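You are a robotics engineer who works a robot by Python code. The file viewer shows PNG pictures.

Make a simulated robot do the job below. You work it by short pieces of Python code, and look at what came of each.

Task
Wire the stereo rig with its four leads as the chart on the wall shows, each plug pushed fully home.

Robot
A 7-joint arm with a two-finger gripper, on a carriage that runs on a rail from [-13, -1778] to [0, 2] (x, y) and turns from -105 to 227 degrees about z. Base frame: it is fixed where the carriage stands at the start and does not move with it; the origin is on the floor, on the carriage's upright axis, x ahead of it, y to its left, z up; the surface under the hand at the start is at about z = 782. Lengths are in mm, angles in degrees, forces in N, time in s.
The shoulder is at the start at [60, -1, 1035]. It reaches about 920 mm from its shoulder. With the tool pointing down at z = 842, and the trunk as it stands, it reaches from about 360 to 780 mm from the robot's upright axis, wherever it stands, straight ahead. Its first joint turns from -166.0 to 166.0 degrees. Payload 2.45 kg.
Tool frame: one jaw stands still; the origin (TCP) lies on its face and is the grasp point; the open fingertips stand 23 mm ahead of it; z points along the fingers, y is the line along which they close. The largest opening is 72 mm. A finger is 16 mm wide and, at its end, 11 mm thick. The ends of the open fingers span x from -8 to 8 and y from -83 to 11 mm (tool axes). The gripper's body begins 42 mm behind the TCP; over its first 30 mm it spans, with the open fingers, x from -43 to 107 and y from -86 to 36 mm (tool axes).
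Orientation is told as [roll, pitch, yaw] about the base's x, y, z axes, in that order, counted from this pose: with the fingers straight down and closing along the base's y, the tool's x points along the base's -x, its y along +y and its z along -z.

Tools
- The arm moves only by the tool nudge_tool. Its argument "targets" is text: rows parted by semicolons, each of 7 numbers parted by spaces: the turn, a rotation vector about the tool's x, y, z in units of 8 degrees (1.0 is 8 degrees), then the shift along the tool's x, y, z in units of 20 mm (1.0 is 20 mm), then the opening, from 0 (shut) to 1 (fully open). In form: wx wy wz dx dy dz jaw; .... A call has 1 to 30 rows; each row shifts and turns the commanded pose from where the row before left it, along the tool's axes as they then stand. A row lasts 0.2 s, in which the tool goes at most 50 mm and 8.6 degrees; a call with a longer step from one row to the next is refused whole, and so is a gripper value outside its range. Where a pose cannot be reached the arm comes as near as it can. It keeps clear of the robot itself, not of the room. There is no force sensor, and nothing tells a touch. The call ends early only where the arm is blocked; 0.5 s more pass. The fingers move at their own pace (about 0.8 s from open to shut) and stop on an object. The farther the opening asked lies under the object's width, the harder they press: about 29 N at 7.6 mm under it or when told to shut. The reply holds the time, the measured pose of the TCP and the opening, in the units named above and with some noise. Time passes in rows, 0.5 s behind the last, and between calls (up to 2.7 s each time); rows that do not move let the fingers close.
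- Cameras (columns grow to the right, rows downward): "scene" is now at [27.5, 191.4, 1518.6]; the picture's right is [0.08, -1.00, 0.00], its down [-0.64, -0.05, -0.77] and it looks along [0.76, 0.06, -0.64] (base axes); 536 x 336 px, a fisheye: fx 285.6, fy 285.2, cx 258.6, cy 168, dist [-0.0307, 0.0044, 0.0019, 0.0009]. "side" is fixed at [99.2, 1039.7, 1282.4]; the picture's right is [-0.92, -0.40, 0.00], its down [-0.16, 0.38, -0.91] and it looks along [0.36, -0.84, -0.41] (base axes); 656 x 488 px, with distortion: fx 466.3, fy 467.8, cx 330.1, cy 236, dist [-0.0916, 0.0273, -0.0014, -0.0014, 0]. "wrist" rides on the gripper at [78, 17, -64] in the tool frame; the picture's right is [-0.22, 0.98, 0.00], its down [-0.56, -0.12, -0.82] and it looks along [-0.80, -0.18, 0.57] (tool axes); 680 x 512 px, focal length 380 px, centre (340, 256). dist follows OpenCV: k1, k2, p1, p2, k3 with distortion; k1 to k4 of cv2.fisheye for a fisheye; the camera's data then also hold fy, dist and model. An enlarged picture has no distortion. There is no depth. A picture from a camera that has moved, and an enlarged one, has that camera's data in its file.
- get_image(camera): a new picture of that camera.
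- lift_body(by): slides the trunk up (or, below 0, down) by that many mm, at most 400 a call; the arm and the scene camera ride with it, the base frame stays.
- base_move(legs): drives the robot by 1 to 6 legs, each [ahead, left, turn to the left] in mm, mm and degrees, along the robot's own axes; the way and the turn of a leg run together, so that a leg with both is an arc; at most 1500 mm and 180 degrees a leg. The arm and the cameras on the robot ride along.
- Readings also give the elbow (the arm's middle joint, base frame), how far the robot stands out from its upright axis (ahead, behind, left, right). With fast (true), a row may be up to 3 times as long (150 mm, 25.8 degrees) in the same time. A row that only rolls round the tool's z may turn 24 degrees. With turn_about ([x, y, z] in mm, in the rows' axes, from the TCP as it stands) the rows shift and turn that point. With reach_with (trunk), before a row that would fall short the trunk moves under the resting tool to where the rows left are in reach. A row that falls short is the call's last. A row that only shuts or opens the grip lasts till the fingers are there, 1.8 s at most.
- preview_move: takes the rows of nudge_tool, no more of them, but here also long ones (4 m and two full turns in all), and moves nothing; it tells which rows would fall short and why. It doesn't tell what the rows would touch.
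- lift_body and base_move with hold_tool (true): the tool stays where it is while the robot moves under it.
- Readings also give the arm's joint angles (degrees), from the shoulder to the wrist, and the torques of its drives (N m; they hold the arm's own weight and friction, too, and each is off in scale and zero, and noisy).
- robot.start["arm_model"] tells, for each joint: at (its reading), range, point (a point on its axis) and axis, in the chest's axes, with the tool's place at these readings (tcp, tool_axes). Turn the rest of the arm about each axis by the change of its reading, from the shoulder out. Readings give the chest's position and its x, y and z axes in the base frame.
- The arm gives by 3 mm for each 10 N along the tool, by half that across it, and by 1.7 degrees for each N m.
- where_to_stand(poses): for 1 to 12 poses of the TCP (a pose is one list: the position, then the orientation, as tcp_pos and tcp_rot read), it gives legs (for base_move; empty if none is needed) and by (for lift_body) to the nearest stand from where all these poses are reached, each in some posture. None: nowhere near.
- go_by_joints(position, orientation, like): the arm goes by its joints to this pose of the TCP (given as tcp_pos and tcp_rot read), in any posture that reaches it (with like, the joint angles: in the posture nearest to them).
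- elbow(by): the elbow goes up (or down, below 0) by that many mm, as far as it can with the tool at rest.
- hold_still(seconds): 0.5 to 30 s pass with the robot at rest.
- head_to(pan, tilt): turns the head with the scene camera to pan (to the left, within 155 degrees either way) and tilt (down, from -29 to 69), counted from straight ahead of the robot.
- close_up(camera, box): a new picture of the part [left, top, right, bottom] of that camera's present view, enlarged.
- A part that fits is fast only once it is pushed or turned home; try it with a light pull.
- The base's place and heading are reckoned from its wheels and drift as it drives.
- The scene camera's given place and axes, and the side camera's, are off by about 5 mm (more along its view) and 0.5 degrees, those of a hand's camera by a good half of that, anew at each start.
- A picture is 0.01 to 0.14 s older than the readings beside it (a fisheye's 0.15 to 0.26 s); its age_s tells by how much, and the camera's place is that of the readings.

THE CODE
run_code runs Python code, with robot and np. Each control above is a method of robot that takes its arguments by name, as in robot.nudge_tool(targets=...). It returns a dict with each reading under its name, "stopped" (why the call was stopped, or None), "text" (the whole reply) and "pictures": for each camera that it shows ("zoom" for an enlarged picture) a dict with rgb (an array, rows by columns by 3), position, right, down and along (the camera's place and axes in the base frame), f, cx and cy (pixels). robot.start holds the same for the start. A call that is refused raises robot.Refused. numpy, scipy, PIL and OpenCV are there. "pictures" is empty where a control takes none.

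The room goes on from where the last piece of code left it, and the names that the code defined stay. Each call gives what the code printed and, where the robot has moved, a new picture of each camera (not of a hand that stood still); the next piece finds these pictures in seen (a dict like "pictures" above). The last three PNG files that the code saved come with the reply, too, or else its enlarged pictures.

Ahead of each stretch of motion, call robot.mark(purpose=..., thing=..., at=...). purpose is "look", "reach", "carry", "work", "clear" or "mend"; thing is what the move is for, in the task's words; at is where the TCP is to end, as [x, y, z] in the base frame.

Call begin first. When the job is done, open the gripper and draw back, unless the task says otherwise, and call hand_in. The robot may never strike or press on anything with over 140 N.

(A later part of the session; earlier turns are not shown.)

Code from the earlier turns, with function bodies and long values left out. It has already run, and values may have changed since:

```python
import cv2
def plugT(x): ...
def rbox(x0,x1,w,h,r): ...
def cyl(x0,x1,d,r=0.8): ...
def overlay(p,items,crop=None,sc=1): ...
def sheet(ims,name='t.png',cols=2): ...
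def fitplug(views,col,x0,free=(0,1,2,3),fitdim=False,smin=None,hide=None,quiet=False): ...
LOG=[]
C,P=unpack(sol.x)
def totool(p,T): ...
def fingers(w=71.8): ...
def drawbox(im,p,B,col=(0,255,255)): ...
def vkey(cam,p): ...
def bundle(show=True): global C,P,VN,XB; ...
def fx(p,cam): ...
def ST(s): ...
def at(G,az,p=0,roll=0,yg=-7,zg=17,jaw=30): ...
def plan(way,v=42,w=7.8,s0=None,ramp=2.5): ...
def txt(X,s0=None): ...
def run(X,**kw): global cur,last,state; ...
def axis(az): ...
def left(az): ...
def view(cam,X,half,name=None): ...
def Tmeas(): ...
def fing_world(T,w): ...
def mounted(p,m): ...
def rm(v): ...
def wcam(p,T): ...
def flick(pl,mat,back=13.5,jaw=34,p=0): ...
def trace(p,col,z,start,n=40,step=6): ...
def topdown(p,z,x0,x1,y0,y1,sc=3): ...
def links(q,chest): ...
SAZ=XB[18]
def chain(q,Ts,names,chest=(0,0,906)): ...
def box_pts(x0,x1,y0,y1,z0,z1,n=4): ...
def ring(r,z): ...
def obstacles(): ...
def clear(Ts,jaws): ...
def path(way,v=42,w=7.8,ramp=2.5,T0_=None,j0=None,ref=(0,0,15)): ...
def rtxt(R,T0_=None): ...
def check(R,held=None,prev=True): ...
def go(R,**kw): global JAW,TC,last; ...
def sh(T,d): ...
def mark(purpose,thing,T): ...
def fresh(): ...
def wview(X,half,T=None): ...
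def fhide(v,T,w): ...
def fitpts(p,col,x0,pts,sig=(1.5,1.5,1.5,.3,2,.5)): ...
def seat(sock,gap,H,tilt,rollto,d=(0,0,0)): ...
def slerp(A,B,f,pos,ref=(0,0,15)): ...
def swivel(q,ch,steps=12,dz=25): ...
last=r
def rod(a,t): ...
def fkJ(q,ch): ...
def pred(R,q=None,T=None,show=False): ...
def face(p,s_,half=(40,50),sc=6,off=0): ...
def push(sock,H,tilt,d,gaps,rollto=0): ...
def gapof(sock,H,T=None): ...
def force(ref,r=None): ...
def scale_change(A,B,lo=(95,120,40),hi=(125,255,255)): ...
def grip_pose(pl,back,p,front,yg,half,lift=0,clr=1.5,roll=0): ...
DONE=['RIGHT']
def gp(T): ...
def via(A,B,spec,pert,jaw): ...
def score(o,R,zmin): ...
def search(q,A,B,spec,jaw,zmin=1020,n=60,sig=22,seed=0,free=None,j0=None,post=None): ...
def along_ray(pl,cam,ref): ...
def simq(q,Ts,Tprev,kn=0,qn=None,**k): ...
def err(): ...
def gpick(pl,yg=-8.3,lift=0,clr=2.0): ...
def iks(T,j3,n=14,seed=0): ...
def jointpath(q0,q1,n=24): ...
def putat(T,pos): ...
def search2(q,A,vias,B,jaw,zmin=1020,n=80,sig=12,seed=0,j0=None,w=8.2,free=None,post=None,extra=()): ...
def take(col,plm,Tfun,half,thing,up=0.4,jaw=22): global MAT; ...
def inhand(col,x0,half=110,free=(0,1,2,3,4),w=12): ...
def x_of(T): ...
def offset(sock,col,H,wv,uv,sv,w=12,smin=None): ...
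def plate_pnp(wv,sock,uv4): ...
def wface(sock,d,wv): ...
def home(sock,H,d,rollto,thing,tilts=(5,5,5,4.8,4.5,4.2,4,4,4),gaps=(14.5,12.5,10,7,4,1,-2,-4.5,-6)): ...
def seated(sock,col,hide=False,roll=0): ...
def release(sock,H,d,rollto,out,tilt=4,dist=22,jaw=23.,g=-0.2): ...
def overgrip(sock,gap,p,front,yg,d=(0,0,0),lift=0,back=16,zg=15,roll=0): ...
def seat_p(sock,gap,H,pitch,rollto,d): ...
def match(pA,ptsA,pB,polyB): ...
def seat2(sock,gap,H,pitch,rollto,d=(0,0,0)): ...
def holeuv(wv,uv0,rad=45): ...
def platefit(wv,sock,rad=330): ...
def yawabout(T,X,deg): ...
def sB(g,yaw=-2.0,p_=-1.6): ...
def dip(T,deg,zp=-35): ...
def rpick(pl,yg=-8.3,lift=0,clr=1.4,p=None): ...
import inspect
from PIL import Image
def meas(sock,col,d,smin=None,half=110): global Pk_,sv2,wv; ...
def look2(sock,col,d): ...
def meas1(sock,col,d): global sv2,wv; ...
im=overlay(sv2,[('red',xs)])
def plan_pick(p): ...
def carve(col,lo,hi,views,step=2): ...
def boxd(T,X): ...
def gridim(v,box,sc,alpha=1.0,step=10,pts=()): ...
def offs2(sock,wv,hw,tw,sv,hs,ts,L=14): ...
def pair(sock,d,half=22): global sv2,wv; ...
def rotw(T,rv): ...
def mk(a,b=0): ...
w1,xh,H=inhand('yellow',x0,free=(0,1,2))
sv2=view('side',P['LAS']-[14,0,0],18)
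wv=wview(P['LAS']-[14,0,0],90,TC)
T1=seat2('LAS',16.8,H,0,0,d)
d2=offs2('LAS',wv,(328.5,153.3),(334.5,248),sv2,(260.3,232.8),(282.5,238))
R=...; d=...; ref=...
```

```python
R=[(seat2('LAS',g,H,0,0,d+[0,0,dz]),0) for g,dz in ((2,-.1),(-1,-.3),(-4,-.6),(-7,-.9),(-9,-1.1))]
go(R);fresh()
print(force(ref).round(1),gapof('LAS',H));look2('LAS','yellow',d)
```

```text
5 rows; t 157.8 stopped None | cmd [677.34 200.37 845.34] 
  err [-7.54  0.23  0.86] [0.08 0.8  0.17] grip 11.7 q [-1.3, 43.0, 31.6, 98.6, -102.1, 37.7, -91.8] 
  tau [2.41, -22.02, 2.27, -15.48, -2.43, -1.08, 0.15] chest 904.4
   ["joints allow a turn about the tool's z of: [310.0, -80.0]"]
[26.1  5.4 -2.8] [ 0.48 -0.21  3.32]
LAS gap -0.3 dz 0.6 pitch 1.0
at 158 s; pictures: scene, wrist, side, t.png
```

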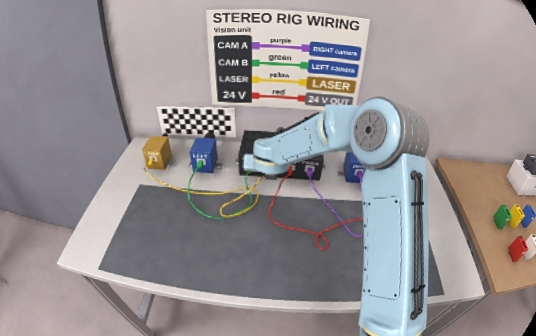

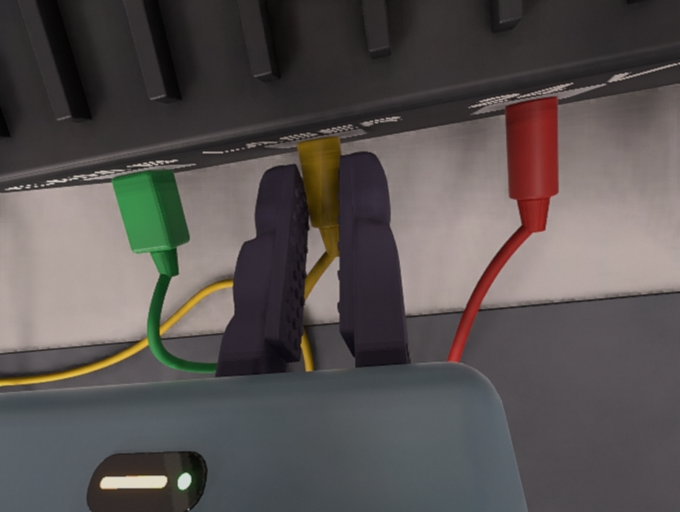

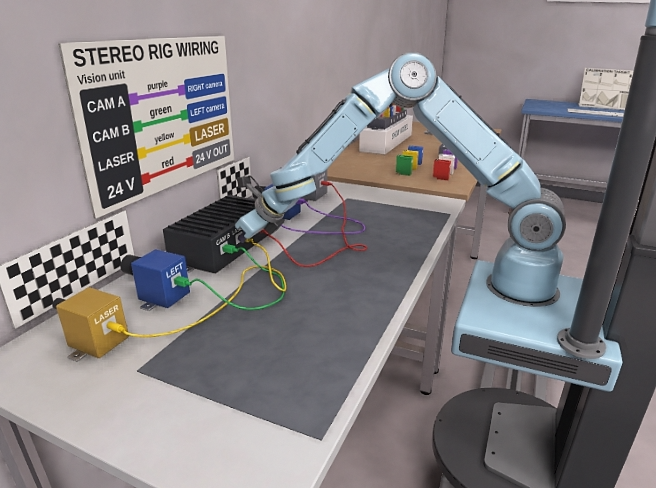

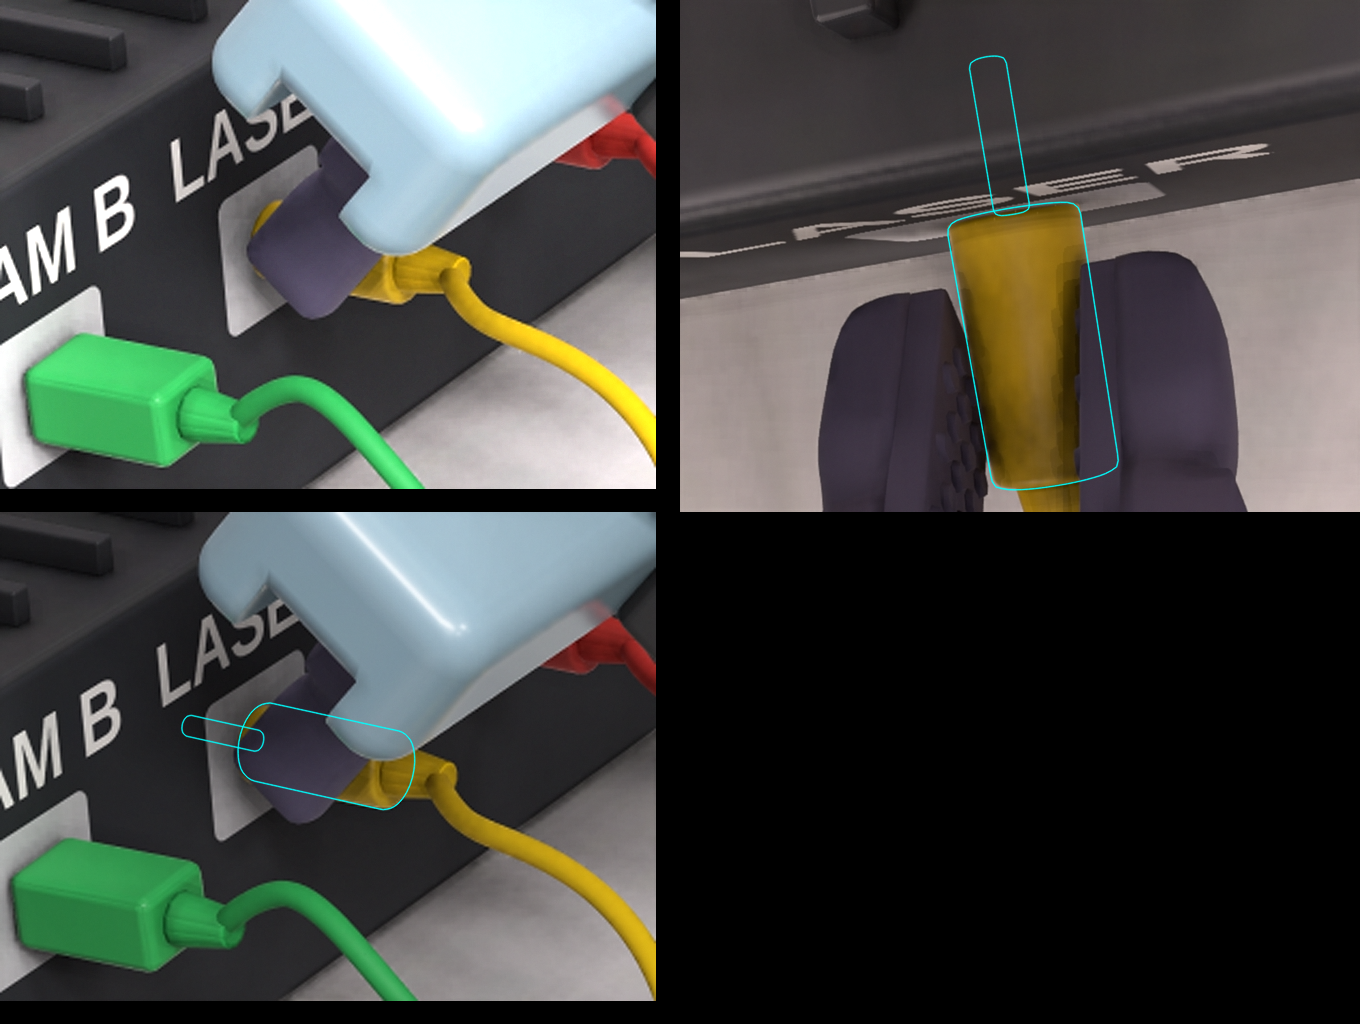

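```python
R=[(seat2('LAS',g,H,0,0,d+[0,0,dz]),0) for g,dz in ((-5.5,-.7),(-1.5,-.3),(1.2,0))]
go(R);fresh()
print(force(ref).round(1),gapof('LAS',H));a=seated('LAS','yellow',hide=True)
ims=[cv2.convertScaleAbs(robot.close_up(camera='wrist',box=b)['pictures']['zoom']['rgb'],alpha=1.5) for b in([85,135,205,225],[262,100,382,190],[472,60,592,150])]
sheet(ims+[a])
```

```text
3 rows; t 158.7 stopped None | cmd [667.14 200.46 846.44] 
  err [ 2.46  0.04 -0.74] [0.15 0.1  0.14] grip 11.7 q [-1.4, 42.6, 31.3, 99.4, -103.9, 37.4, -89.5] 
  tau [0.74, -23.17, 3.47, -7.47, -0.55, 0.03, 0.1] chest 904.7
   ["joints allow a turn about the tool's z of: [310.0, -80.0]"]
[-0.1 -1.   2.7] [ 0.48 -0.31  3.16]
LAS gap -0.36 dz 0.51 pitch 1.9
at 159 s; pictures: scene, wrist, side, t.png
```

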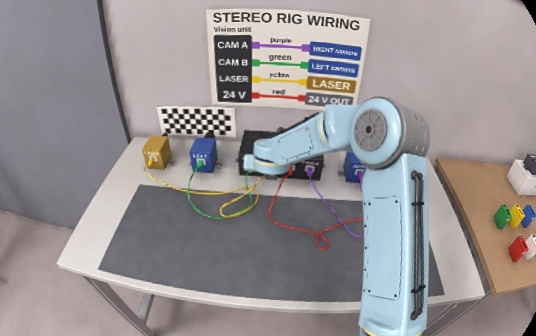

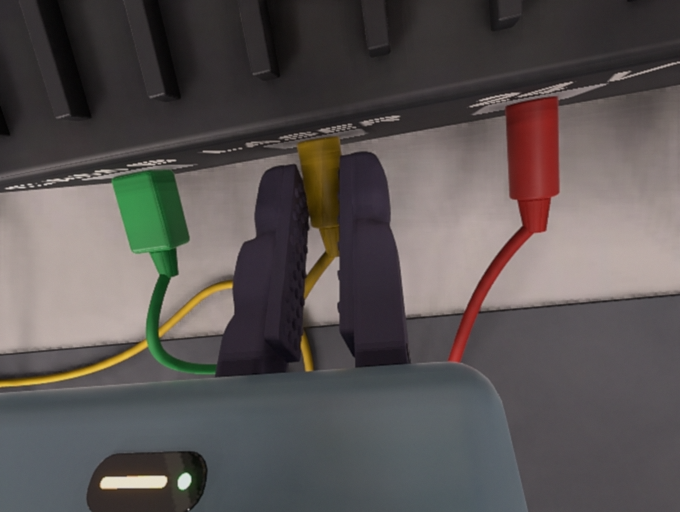

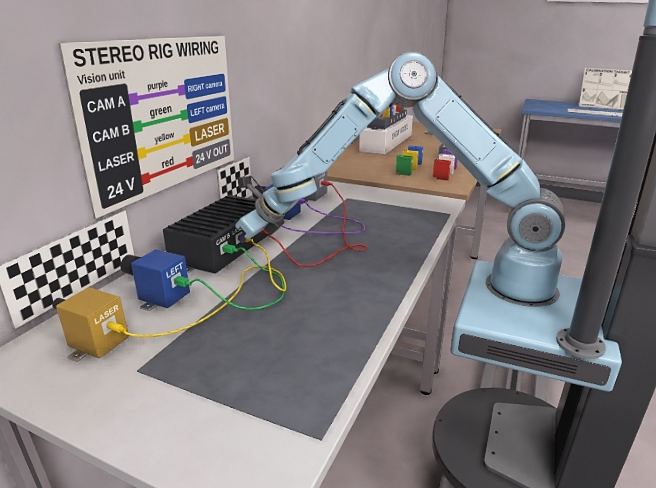

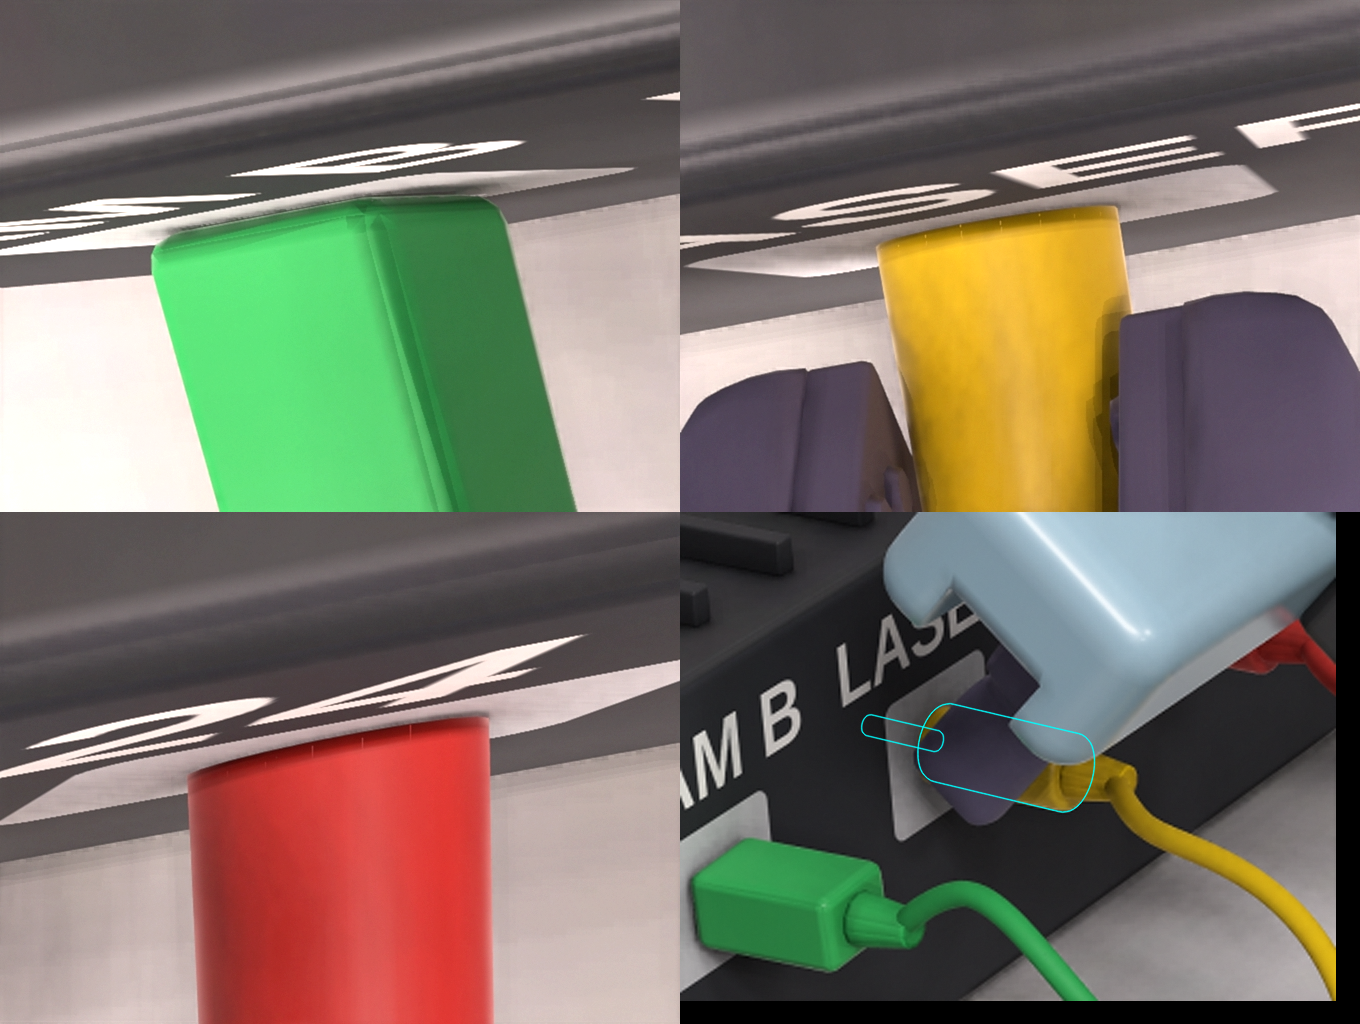

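```python
Tm=Tmeas();ims=[]
off=(Tm@H)[:3,3]-P['LAS'];print('offset of hand frame',off)
res={}
for s,col in(('CAMB','green'),('V24','red')):
    v=wview(P[s]+off-[12,0,0],75,Tm)
    x=fitplug([v],col,np.r_[P[s]+off,SAZ,0,0],free=(0,1,2))
    x2=fitplug([v],col,x,free=(0,1,2,3,4))
    x3=fitplug([v],col,x,free=(0,1),fitdim=True)
    print(s,'rel to LAS plug, along',((x[:3]-P[s]-off)@axis(SAZ)).round(2),x[:3]-P[s]-off);ims.append(overlay(v,[(col,x)]));res[s]=(v,x)
sheet(ims)
```

```text
offset of hand frame [-0.48 -0.3   3.16]
green [696.5  268.41 825.53  -0.51   0.     0.  ]  med res 0.07
green [696.46 268.65 825.1    0.26  -1.57   0.  ]  med res 0.05
green [696.56 268.34 825.53  -0.51   0.     0.  ] [26.21 14.95 14.27] med res 0.03
CAMB rel to LAS plug, along -0.58 [-0.56  2.18 -4.12]
red [696.1  145.82 826.82  -0.51   0.     0.  ]  med res 0.07
red [696.22 145.66 826.71  -0.66   1.39   0.  ]  med res 0.04
red [696.14 145.83 826.82  -0.51   0.     0.  ] [26.42 12.89 12.89] med res 0.05
V24 rel to LAS plug, along 0.12 [ 0.12 -0.14 -2.84]
at 159 s; pictures: t.png
```

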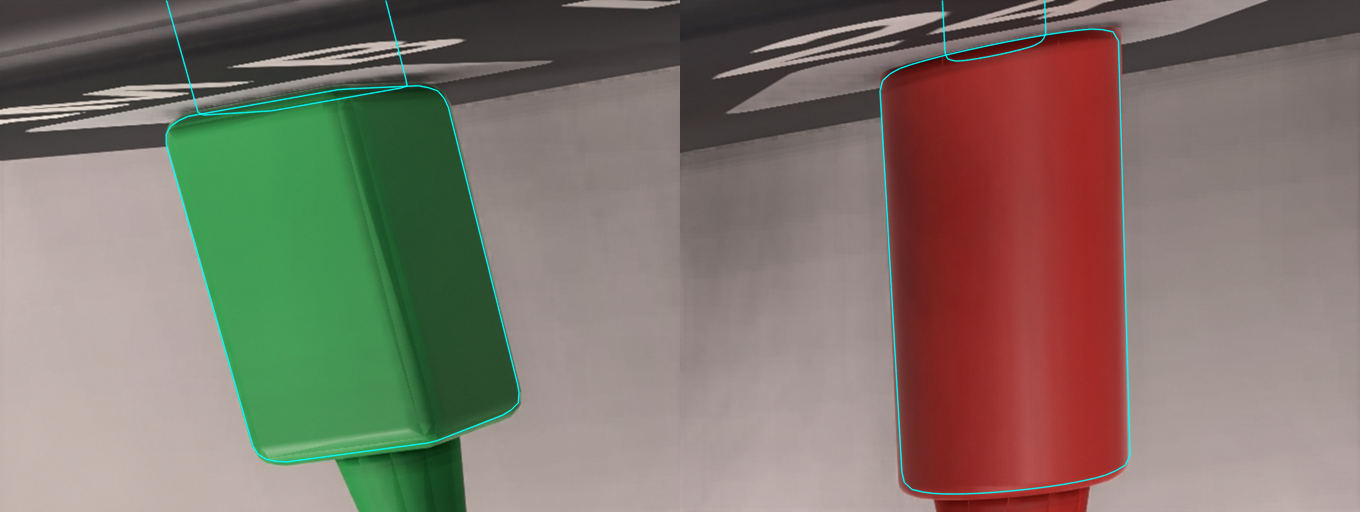

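```python
for i,(r,T) in enumerate(LOG):
    p=np.array(r['tcp_pos'])
    if p[0]>640 and p[2]<870:
        rf=LOG[i-1][0]
        print(i,r['time_s'],'cmd',T[:3,3].round(1),'meas',p,'dx',round(p[0]-T[0,3],1),'grip',r['grip_width'],'dF',force(rf,r).round(0),list(r['pictures']))
```

```text
Traceback (most recent call last):
  File "code142", line 1, in <module>
    for i,(r,T) in enumerate(LOG):
          ^^^^^
ValueError: too many values to unpack (expected 2)
at 159 s; pictures: none, as the robot has not moved
```

```python
LG=[e for e in LOG if isinstance(e,tuple) and len(e)==2]
print(len(LOG),len(LG))
for i,(r,T) in enumerate(LG):
    p=np.array(r['tcp_pos'])
    if p[0]>640 and p[2]<870:
        rf=LG[i-1][0]
        print(i,r['time_s'],'cmd',T[:3,3].round(1),'meas',p,'dx',round(p[0]-T[0,3],1),'grip',r['grip_width'],'dF',force(rf,r).round(0),list(r['pictures']))
```

```text
72 69
4 23.5 cmd [654.3 -57.4 824.2] meas [654.1 -58.3 823.9] dx -0.2 grip 11.9 dF [-3.  0.  1.] []
5 25.7 cmd [674.3 -56.2 823.8] meas [670.9 -56.  824.5] dx -3.4 grip 11.9 dF [17. -2. -1.] []
6 26.3 cmd [676.8 -56.2 823.8] meas [672.2 -56.5 823.6] dx -4.6 grip 11.3 dF [ 7. -1.  3.] []
7 27.1 cmd [670.3 -56.2 823.8] meas [672.  -56.8 823.6] dx 1.7 grip 12.1 dF [-25.   6.  -1.] []
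8 29.4 cmd [651.  -24.7 847.7] meas [651.4 -24.1 848.8] dx 0.4 grip 23.0 dF [ 3. -3. -1.] []
11 41.6 cmd [645.1 103.8 829.4] meas [644.8 104.9 829.5] dx -0.3 grip 12.1 dF [-6. -1.  5.] []
12 42.6 cmd [655.1 102.5 826.1] meas [655.1 104.5 825.5] dx -0.0 grip 12.1 dF [ 2.  0. -0.] []
13 44.6 cmd [676.2 101.4 824.5] meas [671.7 104.2 823.9] dx -4.5 grip 11.6 dF [19. -0.  4.] []
14 45.3 cmd [669.4 101.4 824.5] meas [671.5 103.9 824. ] dx 2.1 grip 11.6 dF [-20.  -1.  -1.] []
15 47.4 cmd [651.7 133.9 850.5] meas [652.3 135.2 849.7] dx 0.6 grip 22.7 dF [ 2.  2. -3.] []
18 59.3 cmd [646.5 412.1 828.5] meas [649.6 410.3 827.3] dx 3.1 grip 12.0 dF [-7. -3. 10.] []
19 60.0 cmd [650.1 414.9 827.4] meas [652.2 415.5 826.2] dx 2.1 grip 12.0 dF [-0.  0. -0.] []
20 62.1 cmd [673.2 413.4 825.1] meas [668.  413.2 823.8] dx -5.2 grip 11.7 dF [18.  6.  1.] []
21 62.6 cmd [676.3 412.8 824.7] meas [668.  413.  824.5] dx -8.3 grip 11.7 dF [ 4. -0. -2.] []
22 63.6 cmd [665.2 413.2 825.2] meas [667.7 413.3 824.8] dx 2.5 grip 11.8 dF [-24.  -4.   1.] []
23 65.6 cmd [649.6 382.2 859.1] meas [651.5 383.2 858.2] dx 1.9 grip 22.8 dF [ 4. -0. -2.] []
24 69.0 cmd [670.6 414.6 840.6] meas [670.4 415.2 839.9] dx -0.2 grip 26.8 dF [-0. -2.  6.] []
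25 71.3 cmd [678.7 418.2 838.6] meas [671.6 420.5 837.3] dx -7.1 grip 14.6 dF [23.  6. -1.] []
26 72.2 cmd [668.7 418.2 838.6] meas [671.3 420.4 836.9] dx 2.6 grip 14.6 dF [-30.  -8.   3.] []
31 85.8 cmd [644.  252.4 828.7] meas [644.3 255.  829.7] dx 0.3 grip 12.0 dF [-7. -1.  5.] []
32 87.1 cmd [652.6 251.4 824.2] meas [654.4 254.5 824.5] dx 1.8 grip 12.0 dF [ 3.  2. -1.] []
33 89.2 cmd [675.7 250.5 823.7] meas [668.9 254.  824.9] dx -6.8 grip 11.8 dF [23. -0.  1.] []
34 90.0 cmd [675.7 252.3 823.5] meas [669.3 254.2 823.3] dx -6.4 grip 11.8 dF [ 1.  6. -4.] []
35 90.7 cmd [665.4 252.4 823.5] meas [669.  254.6 823.3] dx 3.6 grip 11.8 dF [-31.  -9.   5.] []
39 103.8 cmd [649.5 141.2 844.8] meas [651.5 141.3 844.1] dx 2.0 grip 11.6 dF [ 2. -3.  2.] []
40 104.7 cmd [654.6 141.1 846.5] meas [658.3 142.9 845.7] dx 3.7 grip 11.6 dF [ 0.  1. -1.] []
41 106.0 cmd [663.3 139.9 845.2] meas [663.1 142.4 846.9] dx -0.2 grip 11.6 dF [ 7.  1. -1.] []
42 106.9 cmd [672.8 139.8 844.2] meas [668.9 141.9 845.5] dx -3.9 grip 11.6 dF [ 9.  2. -2.] []
43 108.2 cmd [664.5 139.9 845.2] meas [668.7 142.  845.1] dx 4.2 grip 11.6 dF [-19.  -2.   4.] []
44 109.2 cmd [667.  136.9 844.8] meas [669.5 139.1 845.2] dx 2.5 grip 22.3 dF [ 3. -1.  0.] []
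47 120.3 cmd [ 646.2 -260.1  844.9] meas [ 647.5 -255.4  845.5] dx 1.3 grip 11.7 dF [-1. -1.  3.] []
48 121.5 cmd [ 651.4 -263.1  843.4] meas [ 654.  -260.9  842.7] dx 2.6 grip 11.7 dF [-1.  0.  1.] []
49 122.4 cmd [ 654.4 -261.2  844.5] meas [ 656.2 -260.5  844.2] dx 1.8 grip 11.7 dF [ 2. -1. -0.] []
50 123.8 cmd [ 663.3 -259.3  845. ] meas [ 660.4 -259.1  844.2] dx -2.9 grip 11.7 dF [4. 2. 1.] []
51 124.8 cmd [ 674.1 -259.4  844.1] meas [ 666.4 -258.2  843.9] dx -7.7 grip 11.7 dF [16. -2. -3.] []
52 125.8 cmd [ 663.8 -259.3  845. ] meas [ 666.1 -257.9  843.6] dx 2.3 grip 11.7 dF [-27.   5.   4.] []
53 127.2 cmd [ 666.8 -262.4  844.7] meas [ 669.  -261.1  844.1] dx 2.2 grip 21.6 dF [ 7. -4. -3.] []
56 138.1 cmd [646.7 582.5 840.1] meas [647.  584.2 838.1] dx 0.3 grip 11.8 dF [-7. -7.  5.] []
57 139.0 cmd [652.7 580.2 840.1] meas [653.5 582.5 839.7] dx 0.8 grip 11.8 dF [ 3.  2. -1.] []
58 140.3 cmd [664.3 579.6 840.2] meas [664.7 582.1 838.5] dx 0.4 grip 11.8 dF [ 3. -2.  3.] []
59 141.4 cmd [676.3 580.2 839.4] meas [671.5 581.6 839.4] dx -4.8 grip 11.8 dF [11.  4. -2.] []
60 142.7 cmd [667.3 579.5 840.2] meas [671.5 581.5 839. ] dx 4.2 grip 11.8 dF [-17.  -6.   2.] []
61 143.7 cmd [669.9 577.1 838.3] meas [672.1 578.8 839.3] dx 2.2 grip 21.4 dF [ 1.  3. -1.] []
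64 154.3 cmd [644.5 200.6 845.5] meas [647.  200.7 845. ] dx 2.5 grip 11.7 dF [ 6.  2. -8.] []
65 155.3 cmd [649.9 201.1 846.5] meas [650.  202.1 845.2] dx 0.1 grip 11.7 dF [-1. -0.  2.] []
66 156.7 cmd [663.8 200.5 846.4] meas [662.4 200.3 846.6] dx -1.4 grip 11.7 dF [4. 1. 1.] []
67 157.8 cmd [677.3 200.4 845.3] meas [669.8 200.6 846.2] dx -7.5 grip 11.7 dF [22.  4. -4.] []
68 158.7 cmd [667.1 200.5 846.4] meas [669.6 200.5 845.7] dx 2.5 grip 11.7 dF [-26.  -6.   5.] []
at 159 s; pictures: none, as the robot has not moved
```

```python
import os,re
fs=sorted([f for f in os.listdir('.') if re.match(r'\d+_',f)],key=lambda f:int(f.split('_')[0]))
print(len(fs),os.getcwd());print(' '.join(fs))
im=Image.open(fs[-1]);print(im.info)
```

```text
0 /workdir/runs/start0

Traceback (most recent call last):
  File "code144", line 4, in <module>
    im=Image.open(fs[-1]);print(im.info)
                  ~~^^^^
IndexError: list index out of range
at 159 s; pictures: none, as the robot has not moved
```

```python
a=robot.close_up(camera='wrist',box=[95,150,200,229])['pictures']['zoom']['rgb']
a=cv2.resize(a[60:230,60:620],None,fx=2.4,fy=2.4,interpolation=cv2.INTER_CUBIC);a=(255*(a/255.)**0.7).astype(np.uint8)
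b=robot.close_up(camera='wrist',box=[480,75,585,154])['pictures']['zoom']['rgb']
b=cv2.resize(b[60:230,60:620],None,fx=2.4,fy=2.4,interpolation=cv2.INTER_CUBIC);b=(255*(b/255.)**0.7).astype(np.uint8)
sheet([a,b],name='a.png',cols=1)
sheet([seated('CAMB','green'),seated('LEFT','green')],name='b.png')
```

```text
CAMB gap 0.26 dz 0.04 pitch -1.6
LEFT gap -0.03 dz -0.53 pitch -0.8
at 159 s; pictures: a.png, b.png
```

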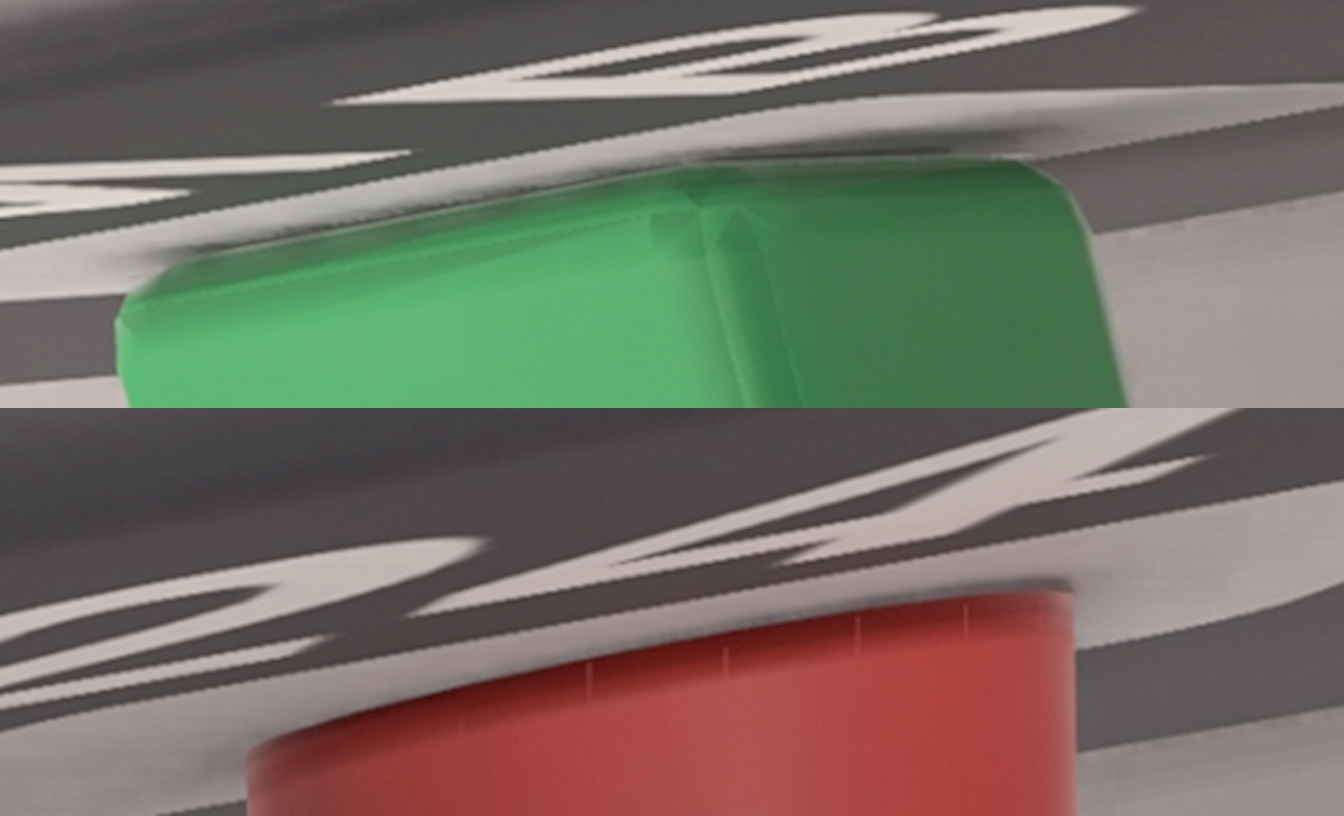

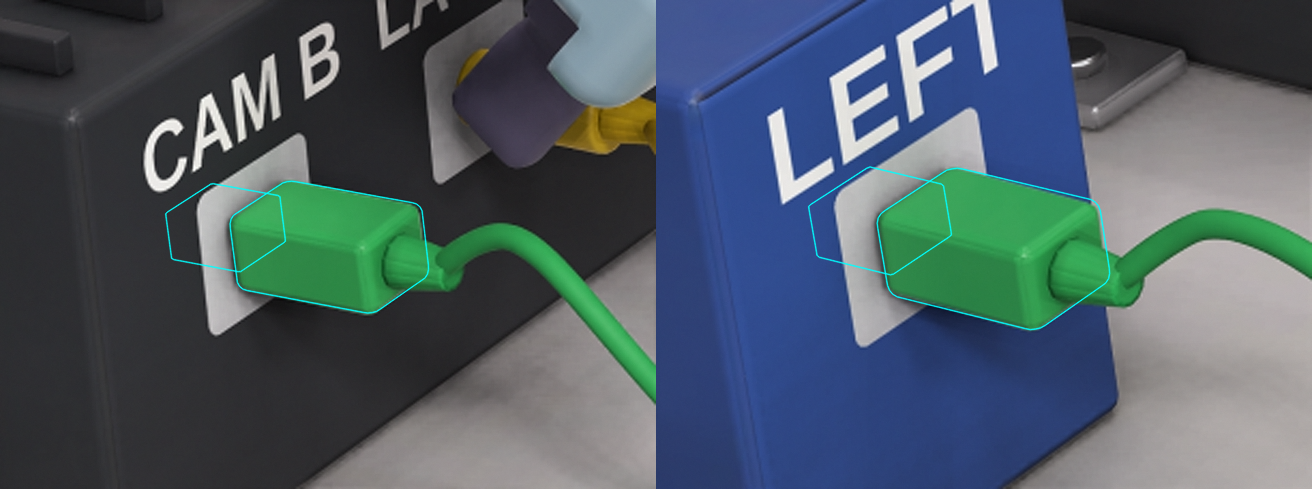

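```python
wv=wview((Tmeas()@H)[:3,3]-8*axis(SAZ),110,Tmeas())
sheet([gridim(w1,(270,135,440,215),4.5,1.0),gridim(wv,(270,135,440,215),4.5,1.6),gridim(w1,(300,400,470,480),4.5,1.0),gridim(wv,(300,400,470,480),4.5,1.6)],name='a.png')
vg=wview(P['CAMB']+off-[1,0,3],53,Tm);vr=wview(P['V24']+off-[1,0,3],53,Tm)
sheet([gridim(vg,(0,180,680,320),2.3,1.5,20),gridim(vr,(0,160,680,340),2.3,1.5,20)],name='b.png',cols=1)
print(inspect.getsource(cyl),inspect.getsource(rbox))
```

```text
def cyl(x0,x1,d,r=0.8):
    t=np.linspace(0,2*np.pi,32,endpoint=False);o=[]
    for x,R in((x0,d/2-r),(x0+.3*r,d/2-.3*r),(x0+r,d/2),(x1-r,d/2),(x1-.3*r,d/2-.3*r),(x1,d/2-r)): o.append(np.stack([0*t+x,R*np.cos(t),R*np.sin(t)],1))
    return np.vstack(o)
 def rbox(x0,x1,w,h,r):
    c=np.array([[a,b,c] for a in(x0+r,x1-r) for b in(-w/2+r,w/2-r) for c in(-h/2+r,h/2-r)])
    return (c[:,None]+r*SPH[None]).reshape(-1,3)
at 159 s; pictures: a.png, b.png
```

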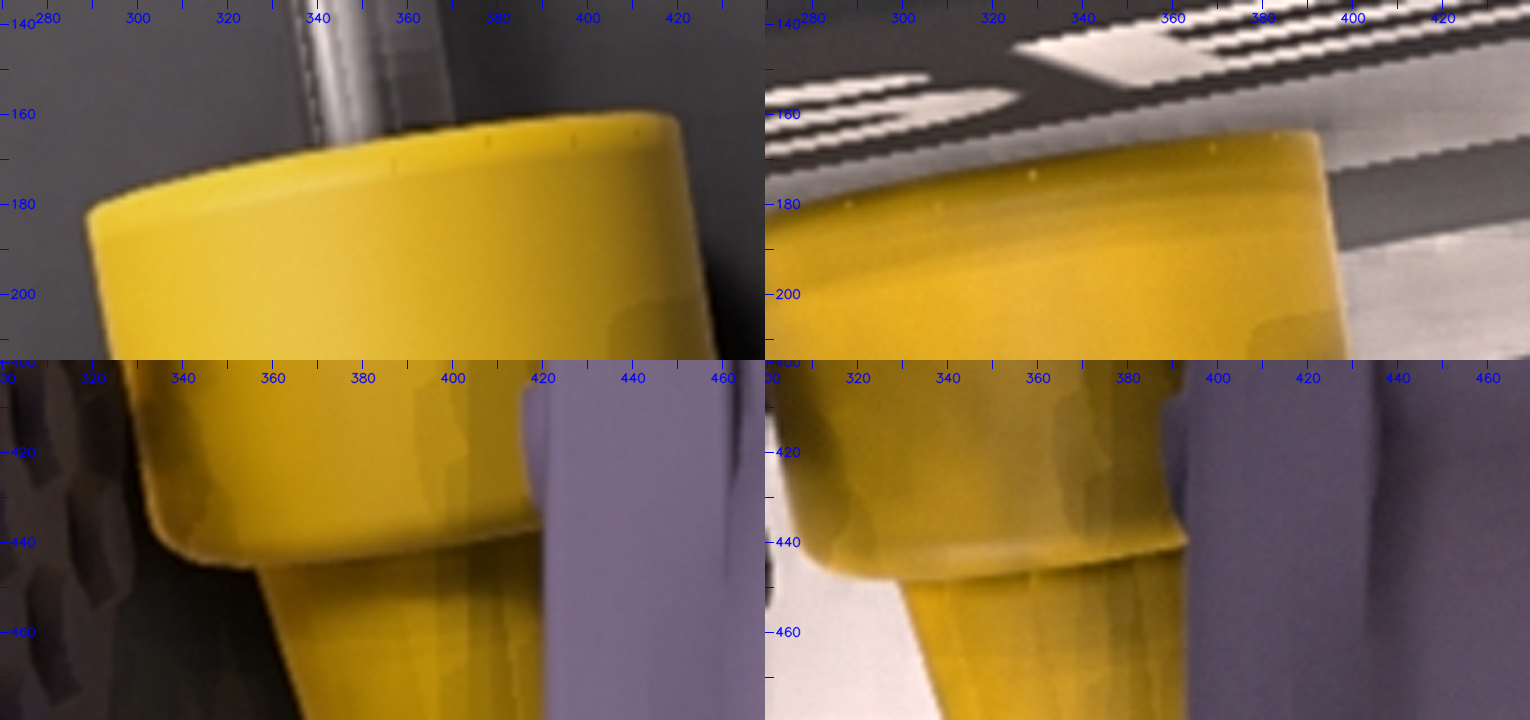

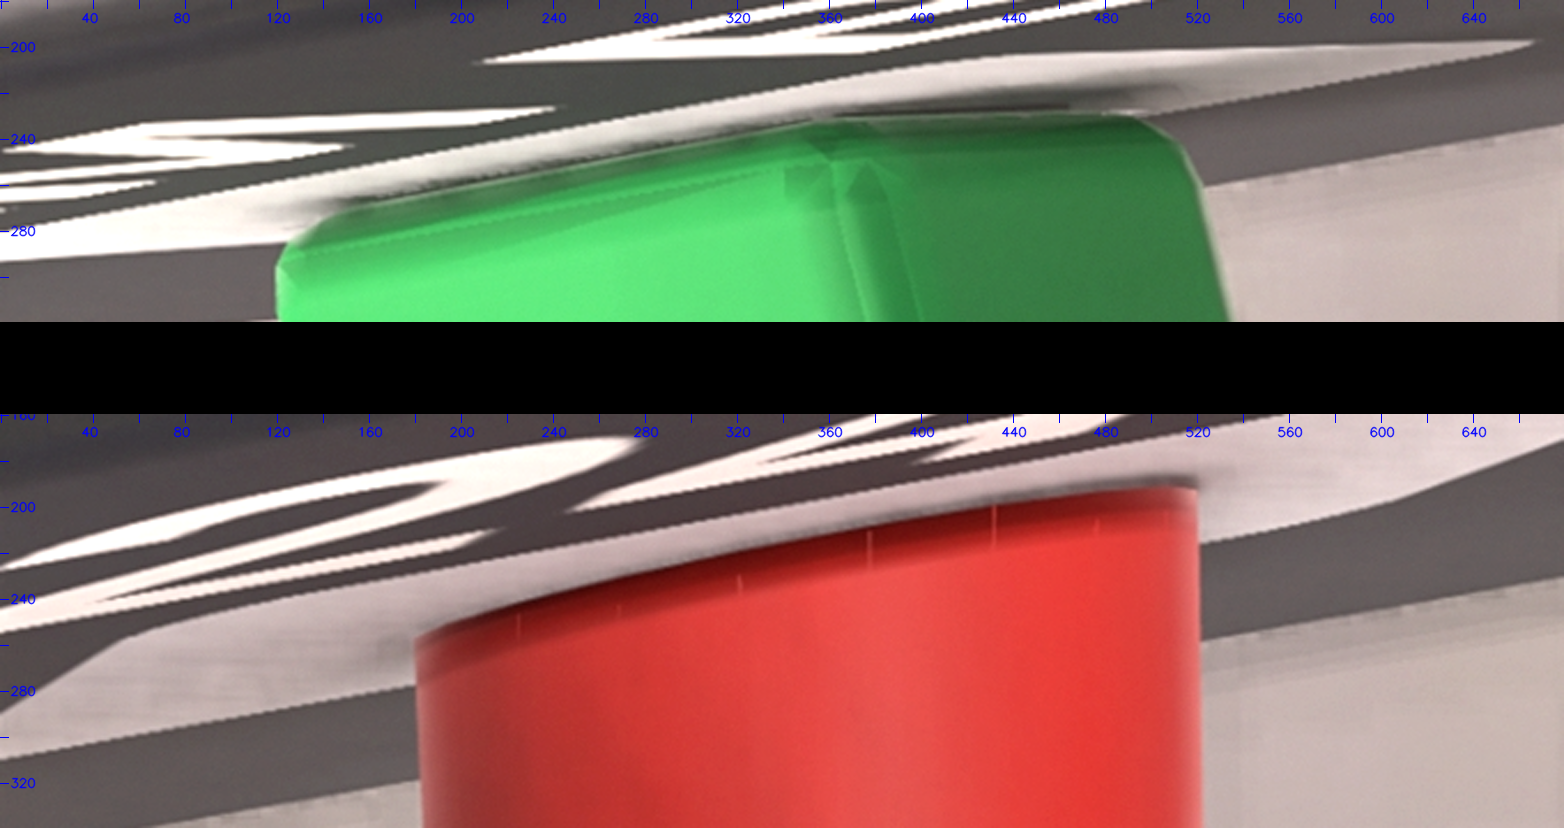

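```python
r0=last
go([(seat2('LAS',3.0,H,0,0,d),0)]);fresh()
print(force(ref).round(1),force(r0).round(1),gapof('LAS',H));a=seated('LAS','yellow',hide=True)
b=cv2.convertScaleAbs(robot.close_up(camera='wrist',box=[262,100,382,190])['pictures']['zoom']['rgb'],alpha=1.5)
sheet([a,b])
Tn=seat2('LAS',-1.0,H,0,0,d+[0,0,-.2]);Ts=sh(Tn,-3*left(SAZ))
rel=[(Tn,0),(Tn,23.),(Ts,23.)]
Te=sh(Ts,[-105,0,135]);R2=path([(sh(Ts,[-14,0,24]),23.),(sh(Ts,[-50,0,75]),45.),(Te,72.)],T0_=Ts,j0=23.,v=40)
clear([T for T,_ in R2],[j for _,j in R2]);pred(rel+R2);print(len(R2))
```

```text
1 rows; t 158.9 stopped None | cmd [665.34 200.48 846.44] 
  err [ 4.26  0.12 -0.74] [ 0.15 -0.    0.14] grip 11.7 q [-1.5, 42.6, 31.3, 99.5, -104.2, 37.5, -89.2] 
  tau [-0.54, -23.99, 4.43, -5.86, -0.34, -0.02, 0.12] chest 904.8
   ["joints allow a turn about the tool's z of: [310.0, -80.0]"]
[-6.3 -1.2  4.8] [-6.2 -0.2  2.1] [ 0.45 -0.21  3.21]
LAS gap -0.41 dz 0.44 pitch 1.8
near: {'fing-VU': (8.7, 0)}
pred q [   5.   21.   41.  110.  -82.   40. -105.] elbow [ 234.    9. 1273.] min elbow z 1179.0 max err 0.0 limit margin [159.  75. 106.  37.  60. 124.  67.]
7
at 159 s; pictures: scene, wrist, side, t.png
```

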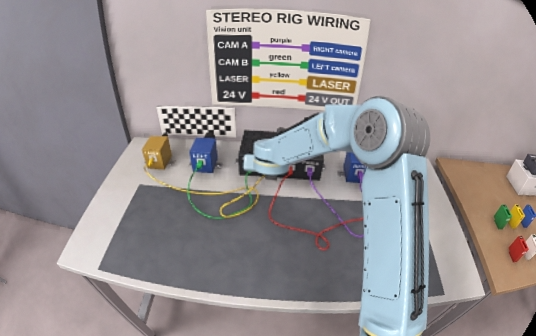

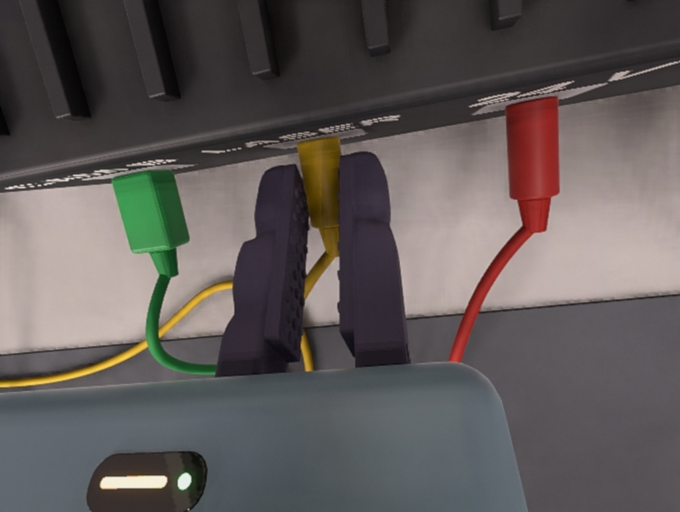

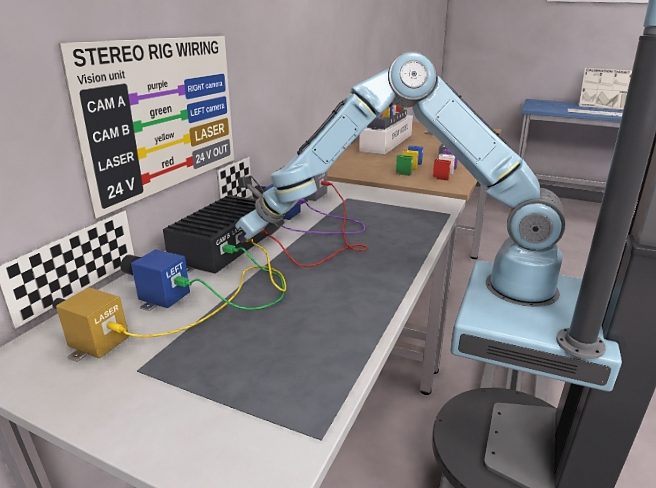

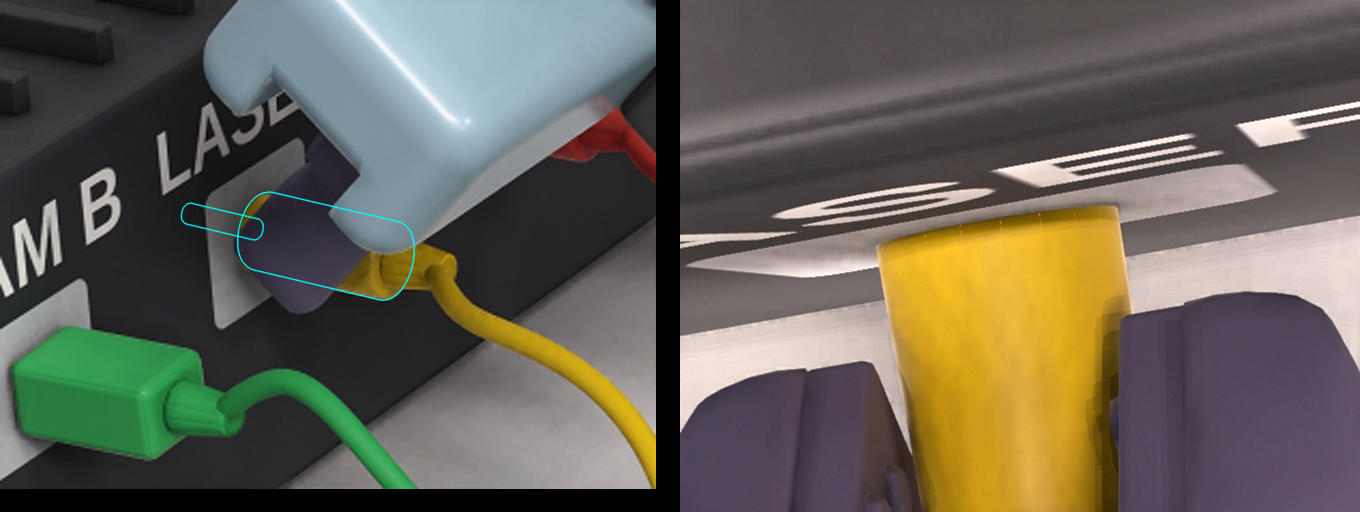

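```python
DONE.append('LAS')
Te=sh(Ts,[-105,0,185]);R2=path([(sh(Ts,[-14,0,24]),23.),(sh(Ts,[-50,0,85]),45.),(Te,72.)],T0_=Ts,j0=23.,v=42)
o=pred(rel+R2);print(robot.preview_move(targets=rtxt(rel+R2))['text'])
mark('clear','yellow lead, second plug',Te);go(rel+R2);fresh()
COL=dict(LASER='yellow',LEFT='green',CAMB='green',LAS='yellow',V24='red',CAMA='purple',RIGHT='purple',OUT='red')
ims=[]
for s,c in COL.items():
    if s=='LASER': im=overlay(view('side',P[s]-[12,0,0],22),[(c,np.r_[P[s]+[.5,0,0],SAZ,0,0])])
    else: im=seated(s,c)
    ims.append(im[60:420,90:560])
sheet(ims,name='a.png',cols=3)
sheet([robot.close_up(camera='side',box=[40,20,400,360])['pictures']['zoom']['rgb'],robot.close_up(camera='side',box=[50,25,250,225])['pictures']['zoom']['rgb']],name='b.png')
```

```text
pred q [   9.   18.   46.  105.  -72.   45. -119.] elbow [ 213.    3. 1282.] min elbow z 1179.0 max err 0.0 limit margin [155.  75. 101.  41.  60. 119.  53.]
every row is in reach
11 rows; t 161.7 stopped None | cmd [ 564.32  197.44 1031.24] 
  err [ 0.98  0.76 -1.14] [ 0.22 -0.   -0.09] grip 70.3 q [8.8, 17.3, 45.0, 105.8, -71.1, 44.0, -118.5] 
  tau [0.53, -13.46, 2.17, -8.87, -0.59, -0.36, 0.18] chest 904.2
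   ["joints allow a turn about the tool's z of: [300.0, -50.0]"]
LEFT gap 0.01 dz -0.5 pitch -0.8
CAMB gap 0.28 dz 0.06 pitch -1.5
LAS gap -0.59 dz -0.07 pitch -0.1
V24 gap -0.56 dz -0.03 pitch 0.0
CAMA gap 0.25 dz -0.15 pitch -3.2
RIGHT gap 0.03 dz -0.37 pitch -3.0
OUT gap -0.67 dz 0.03 pitch 0.3
at 162 s; pictures: scene, wrist, side, a.png, b.png
```

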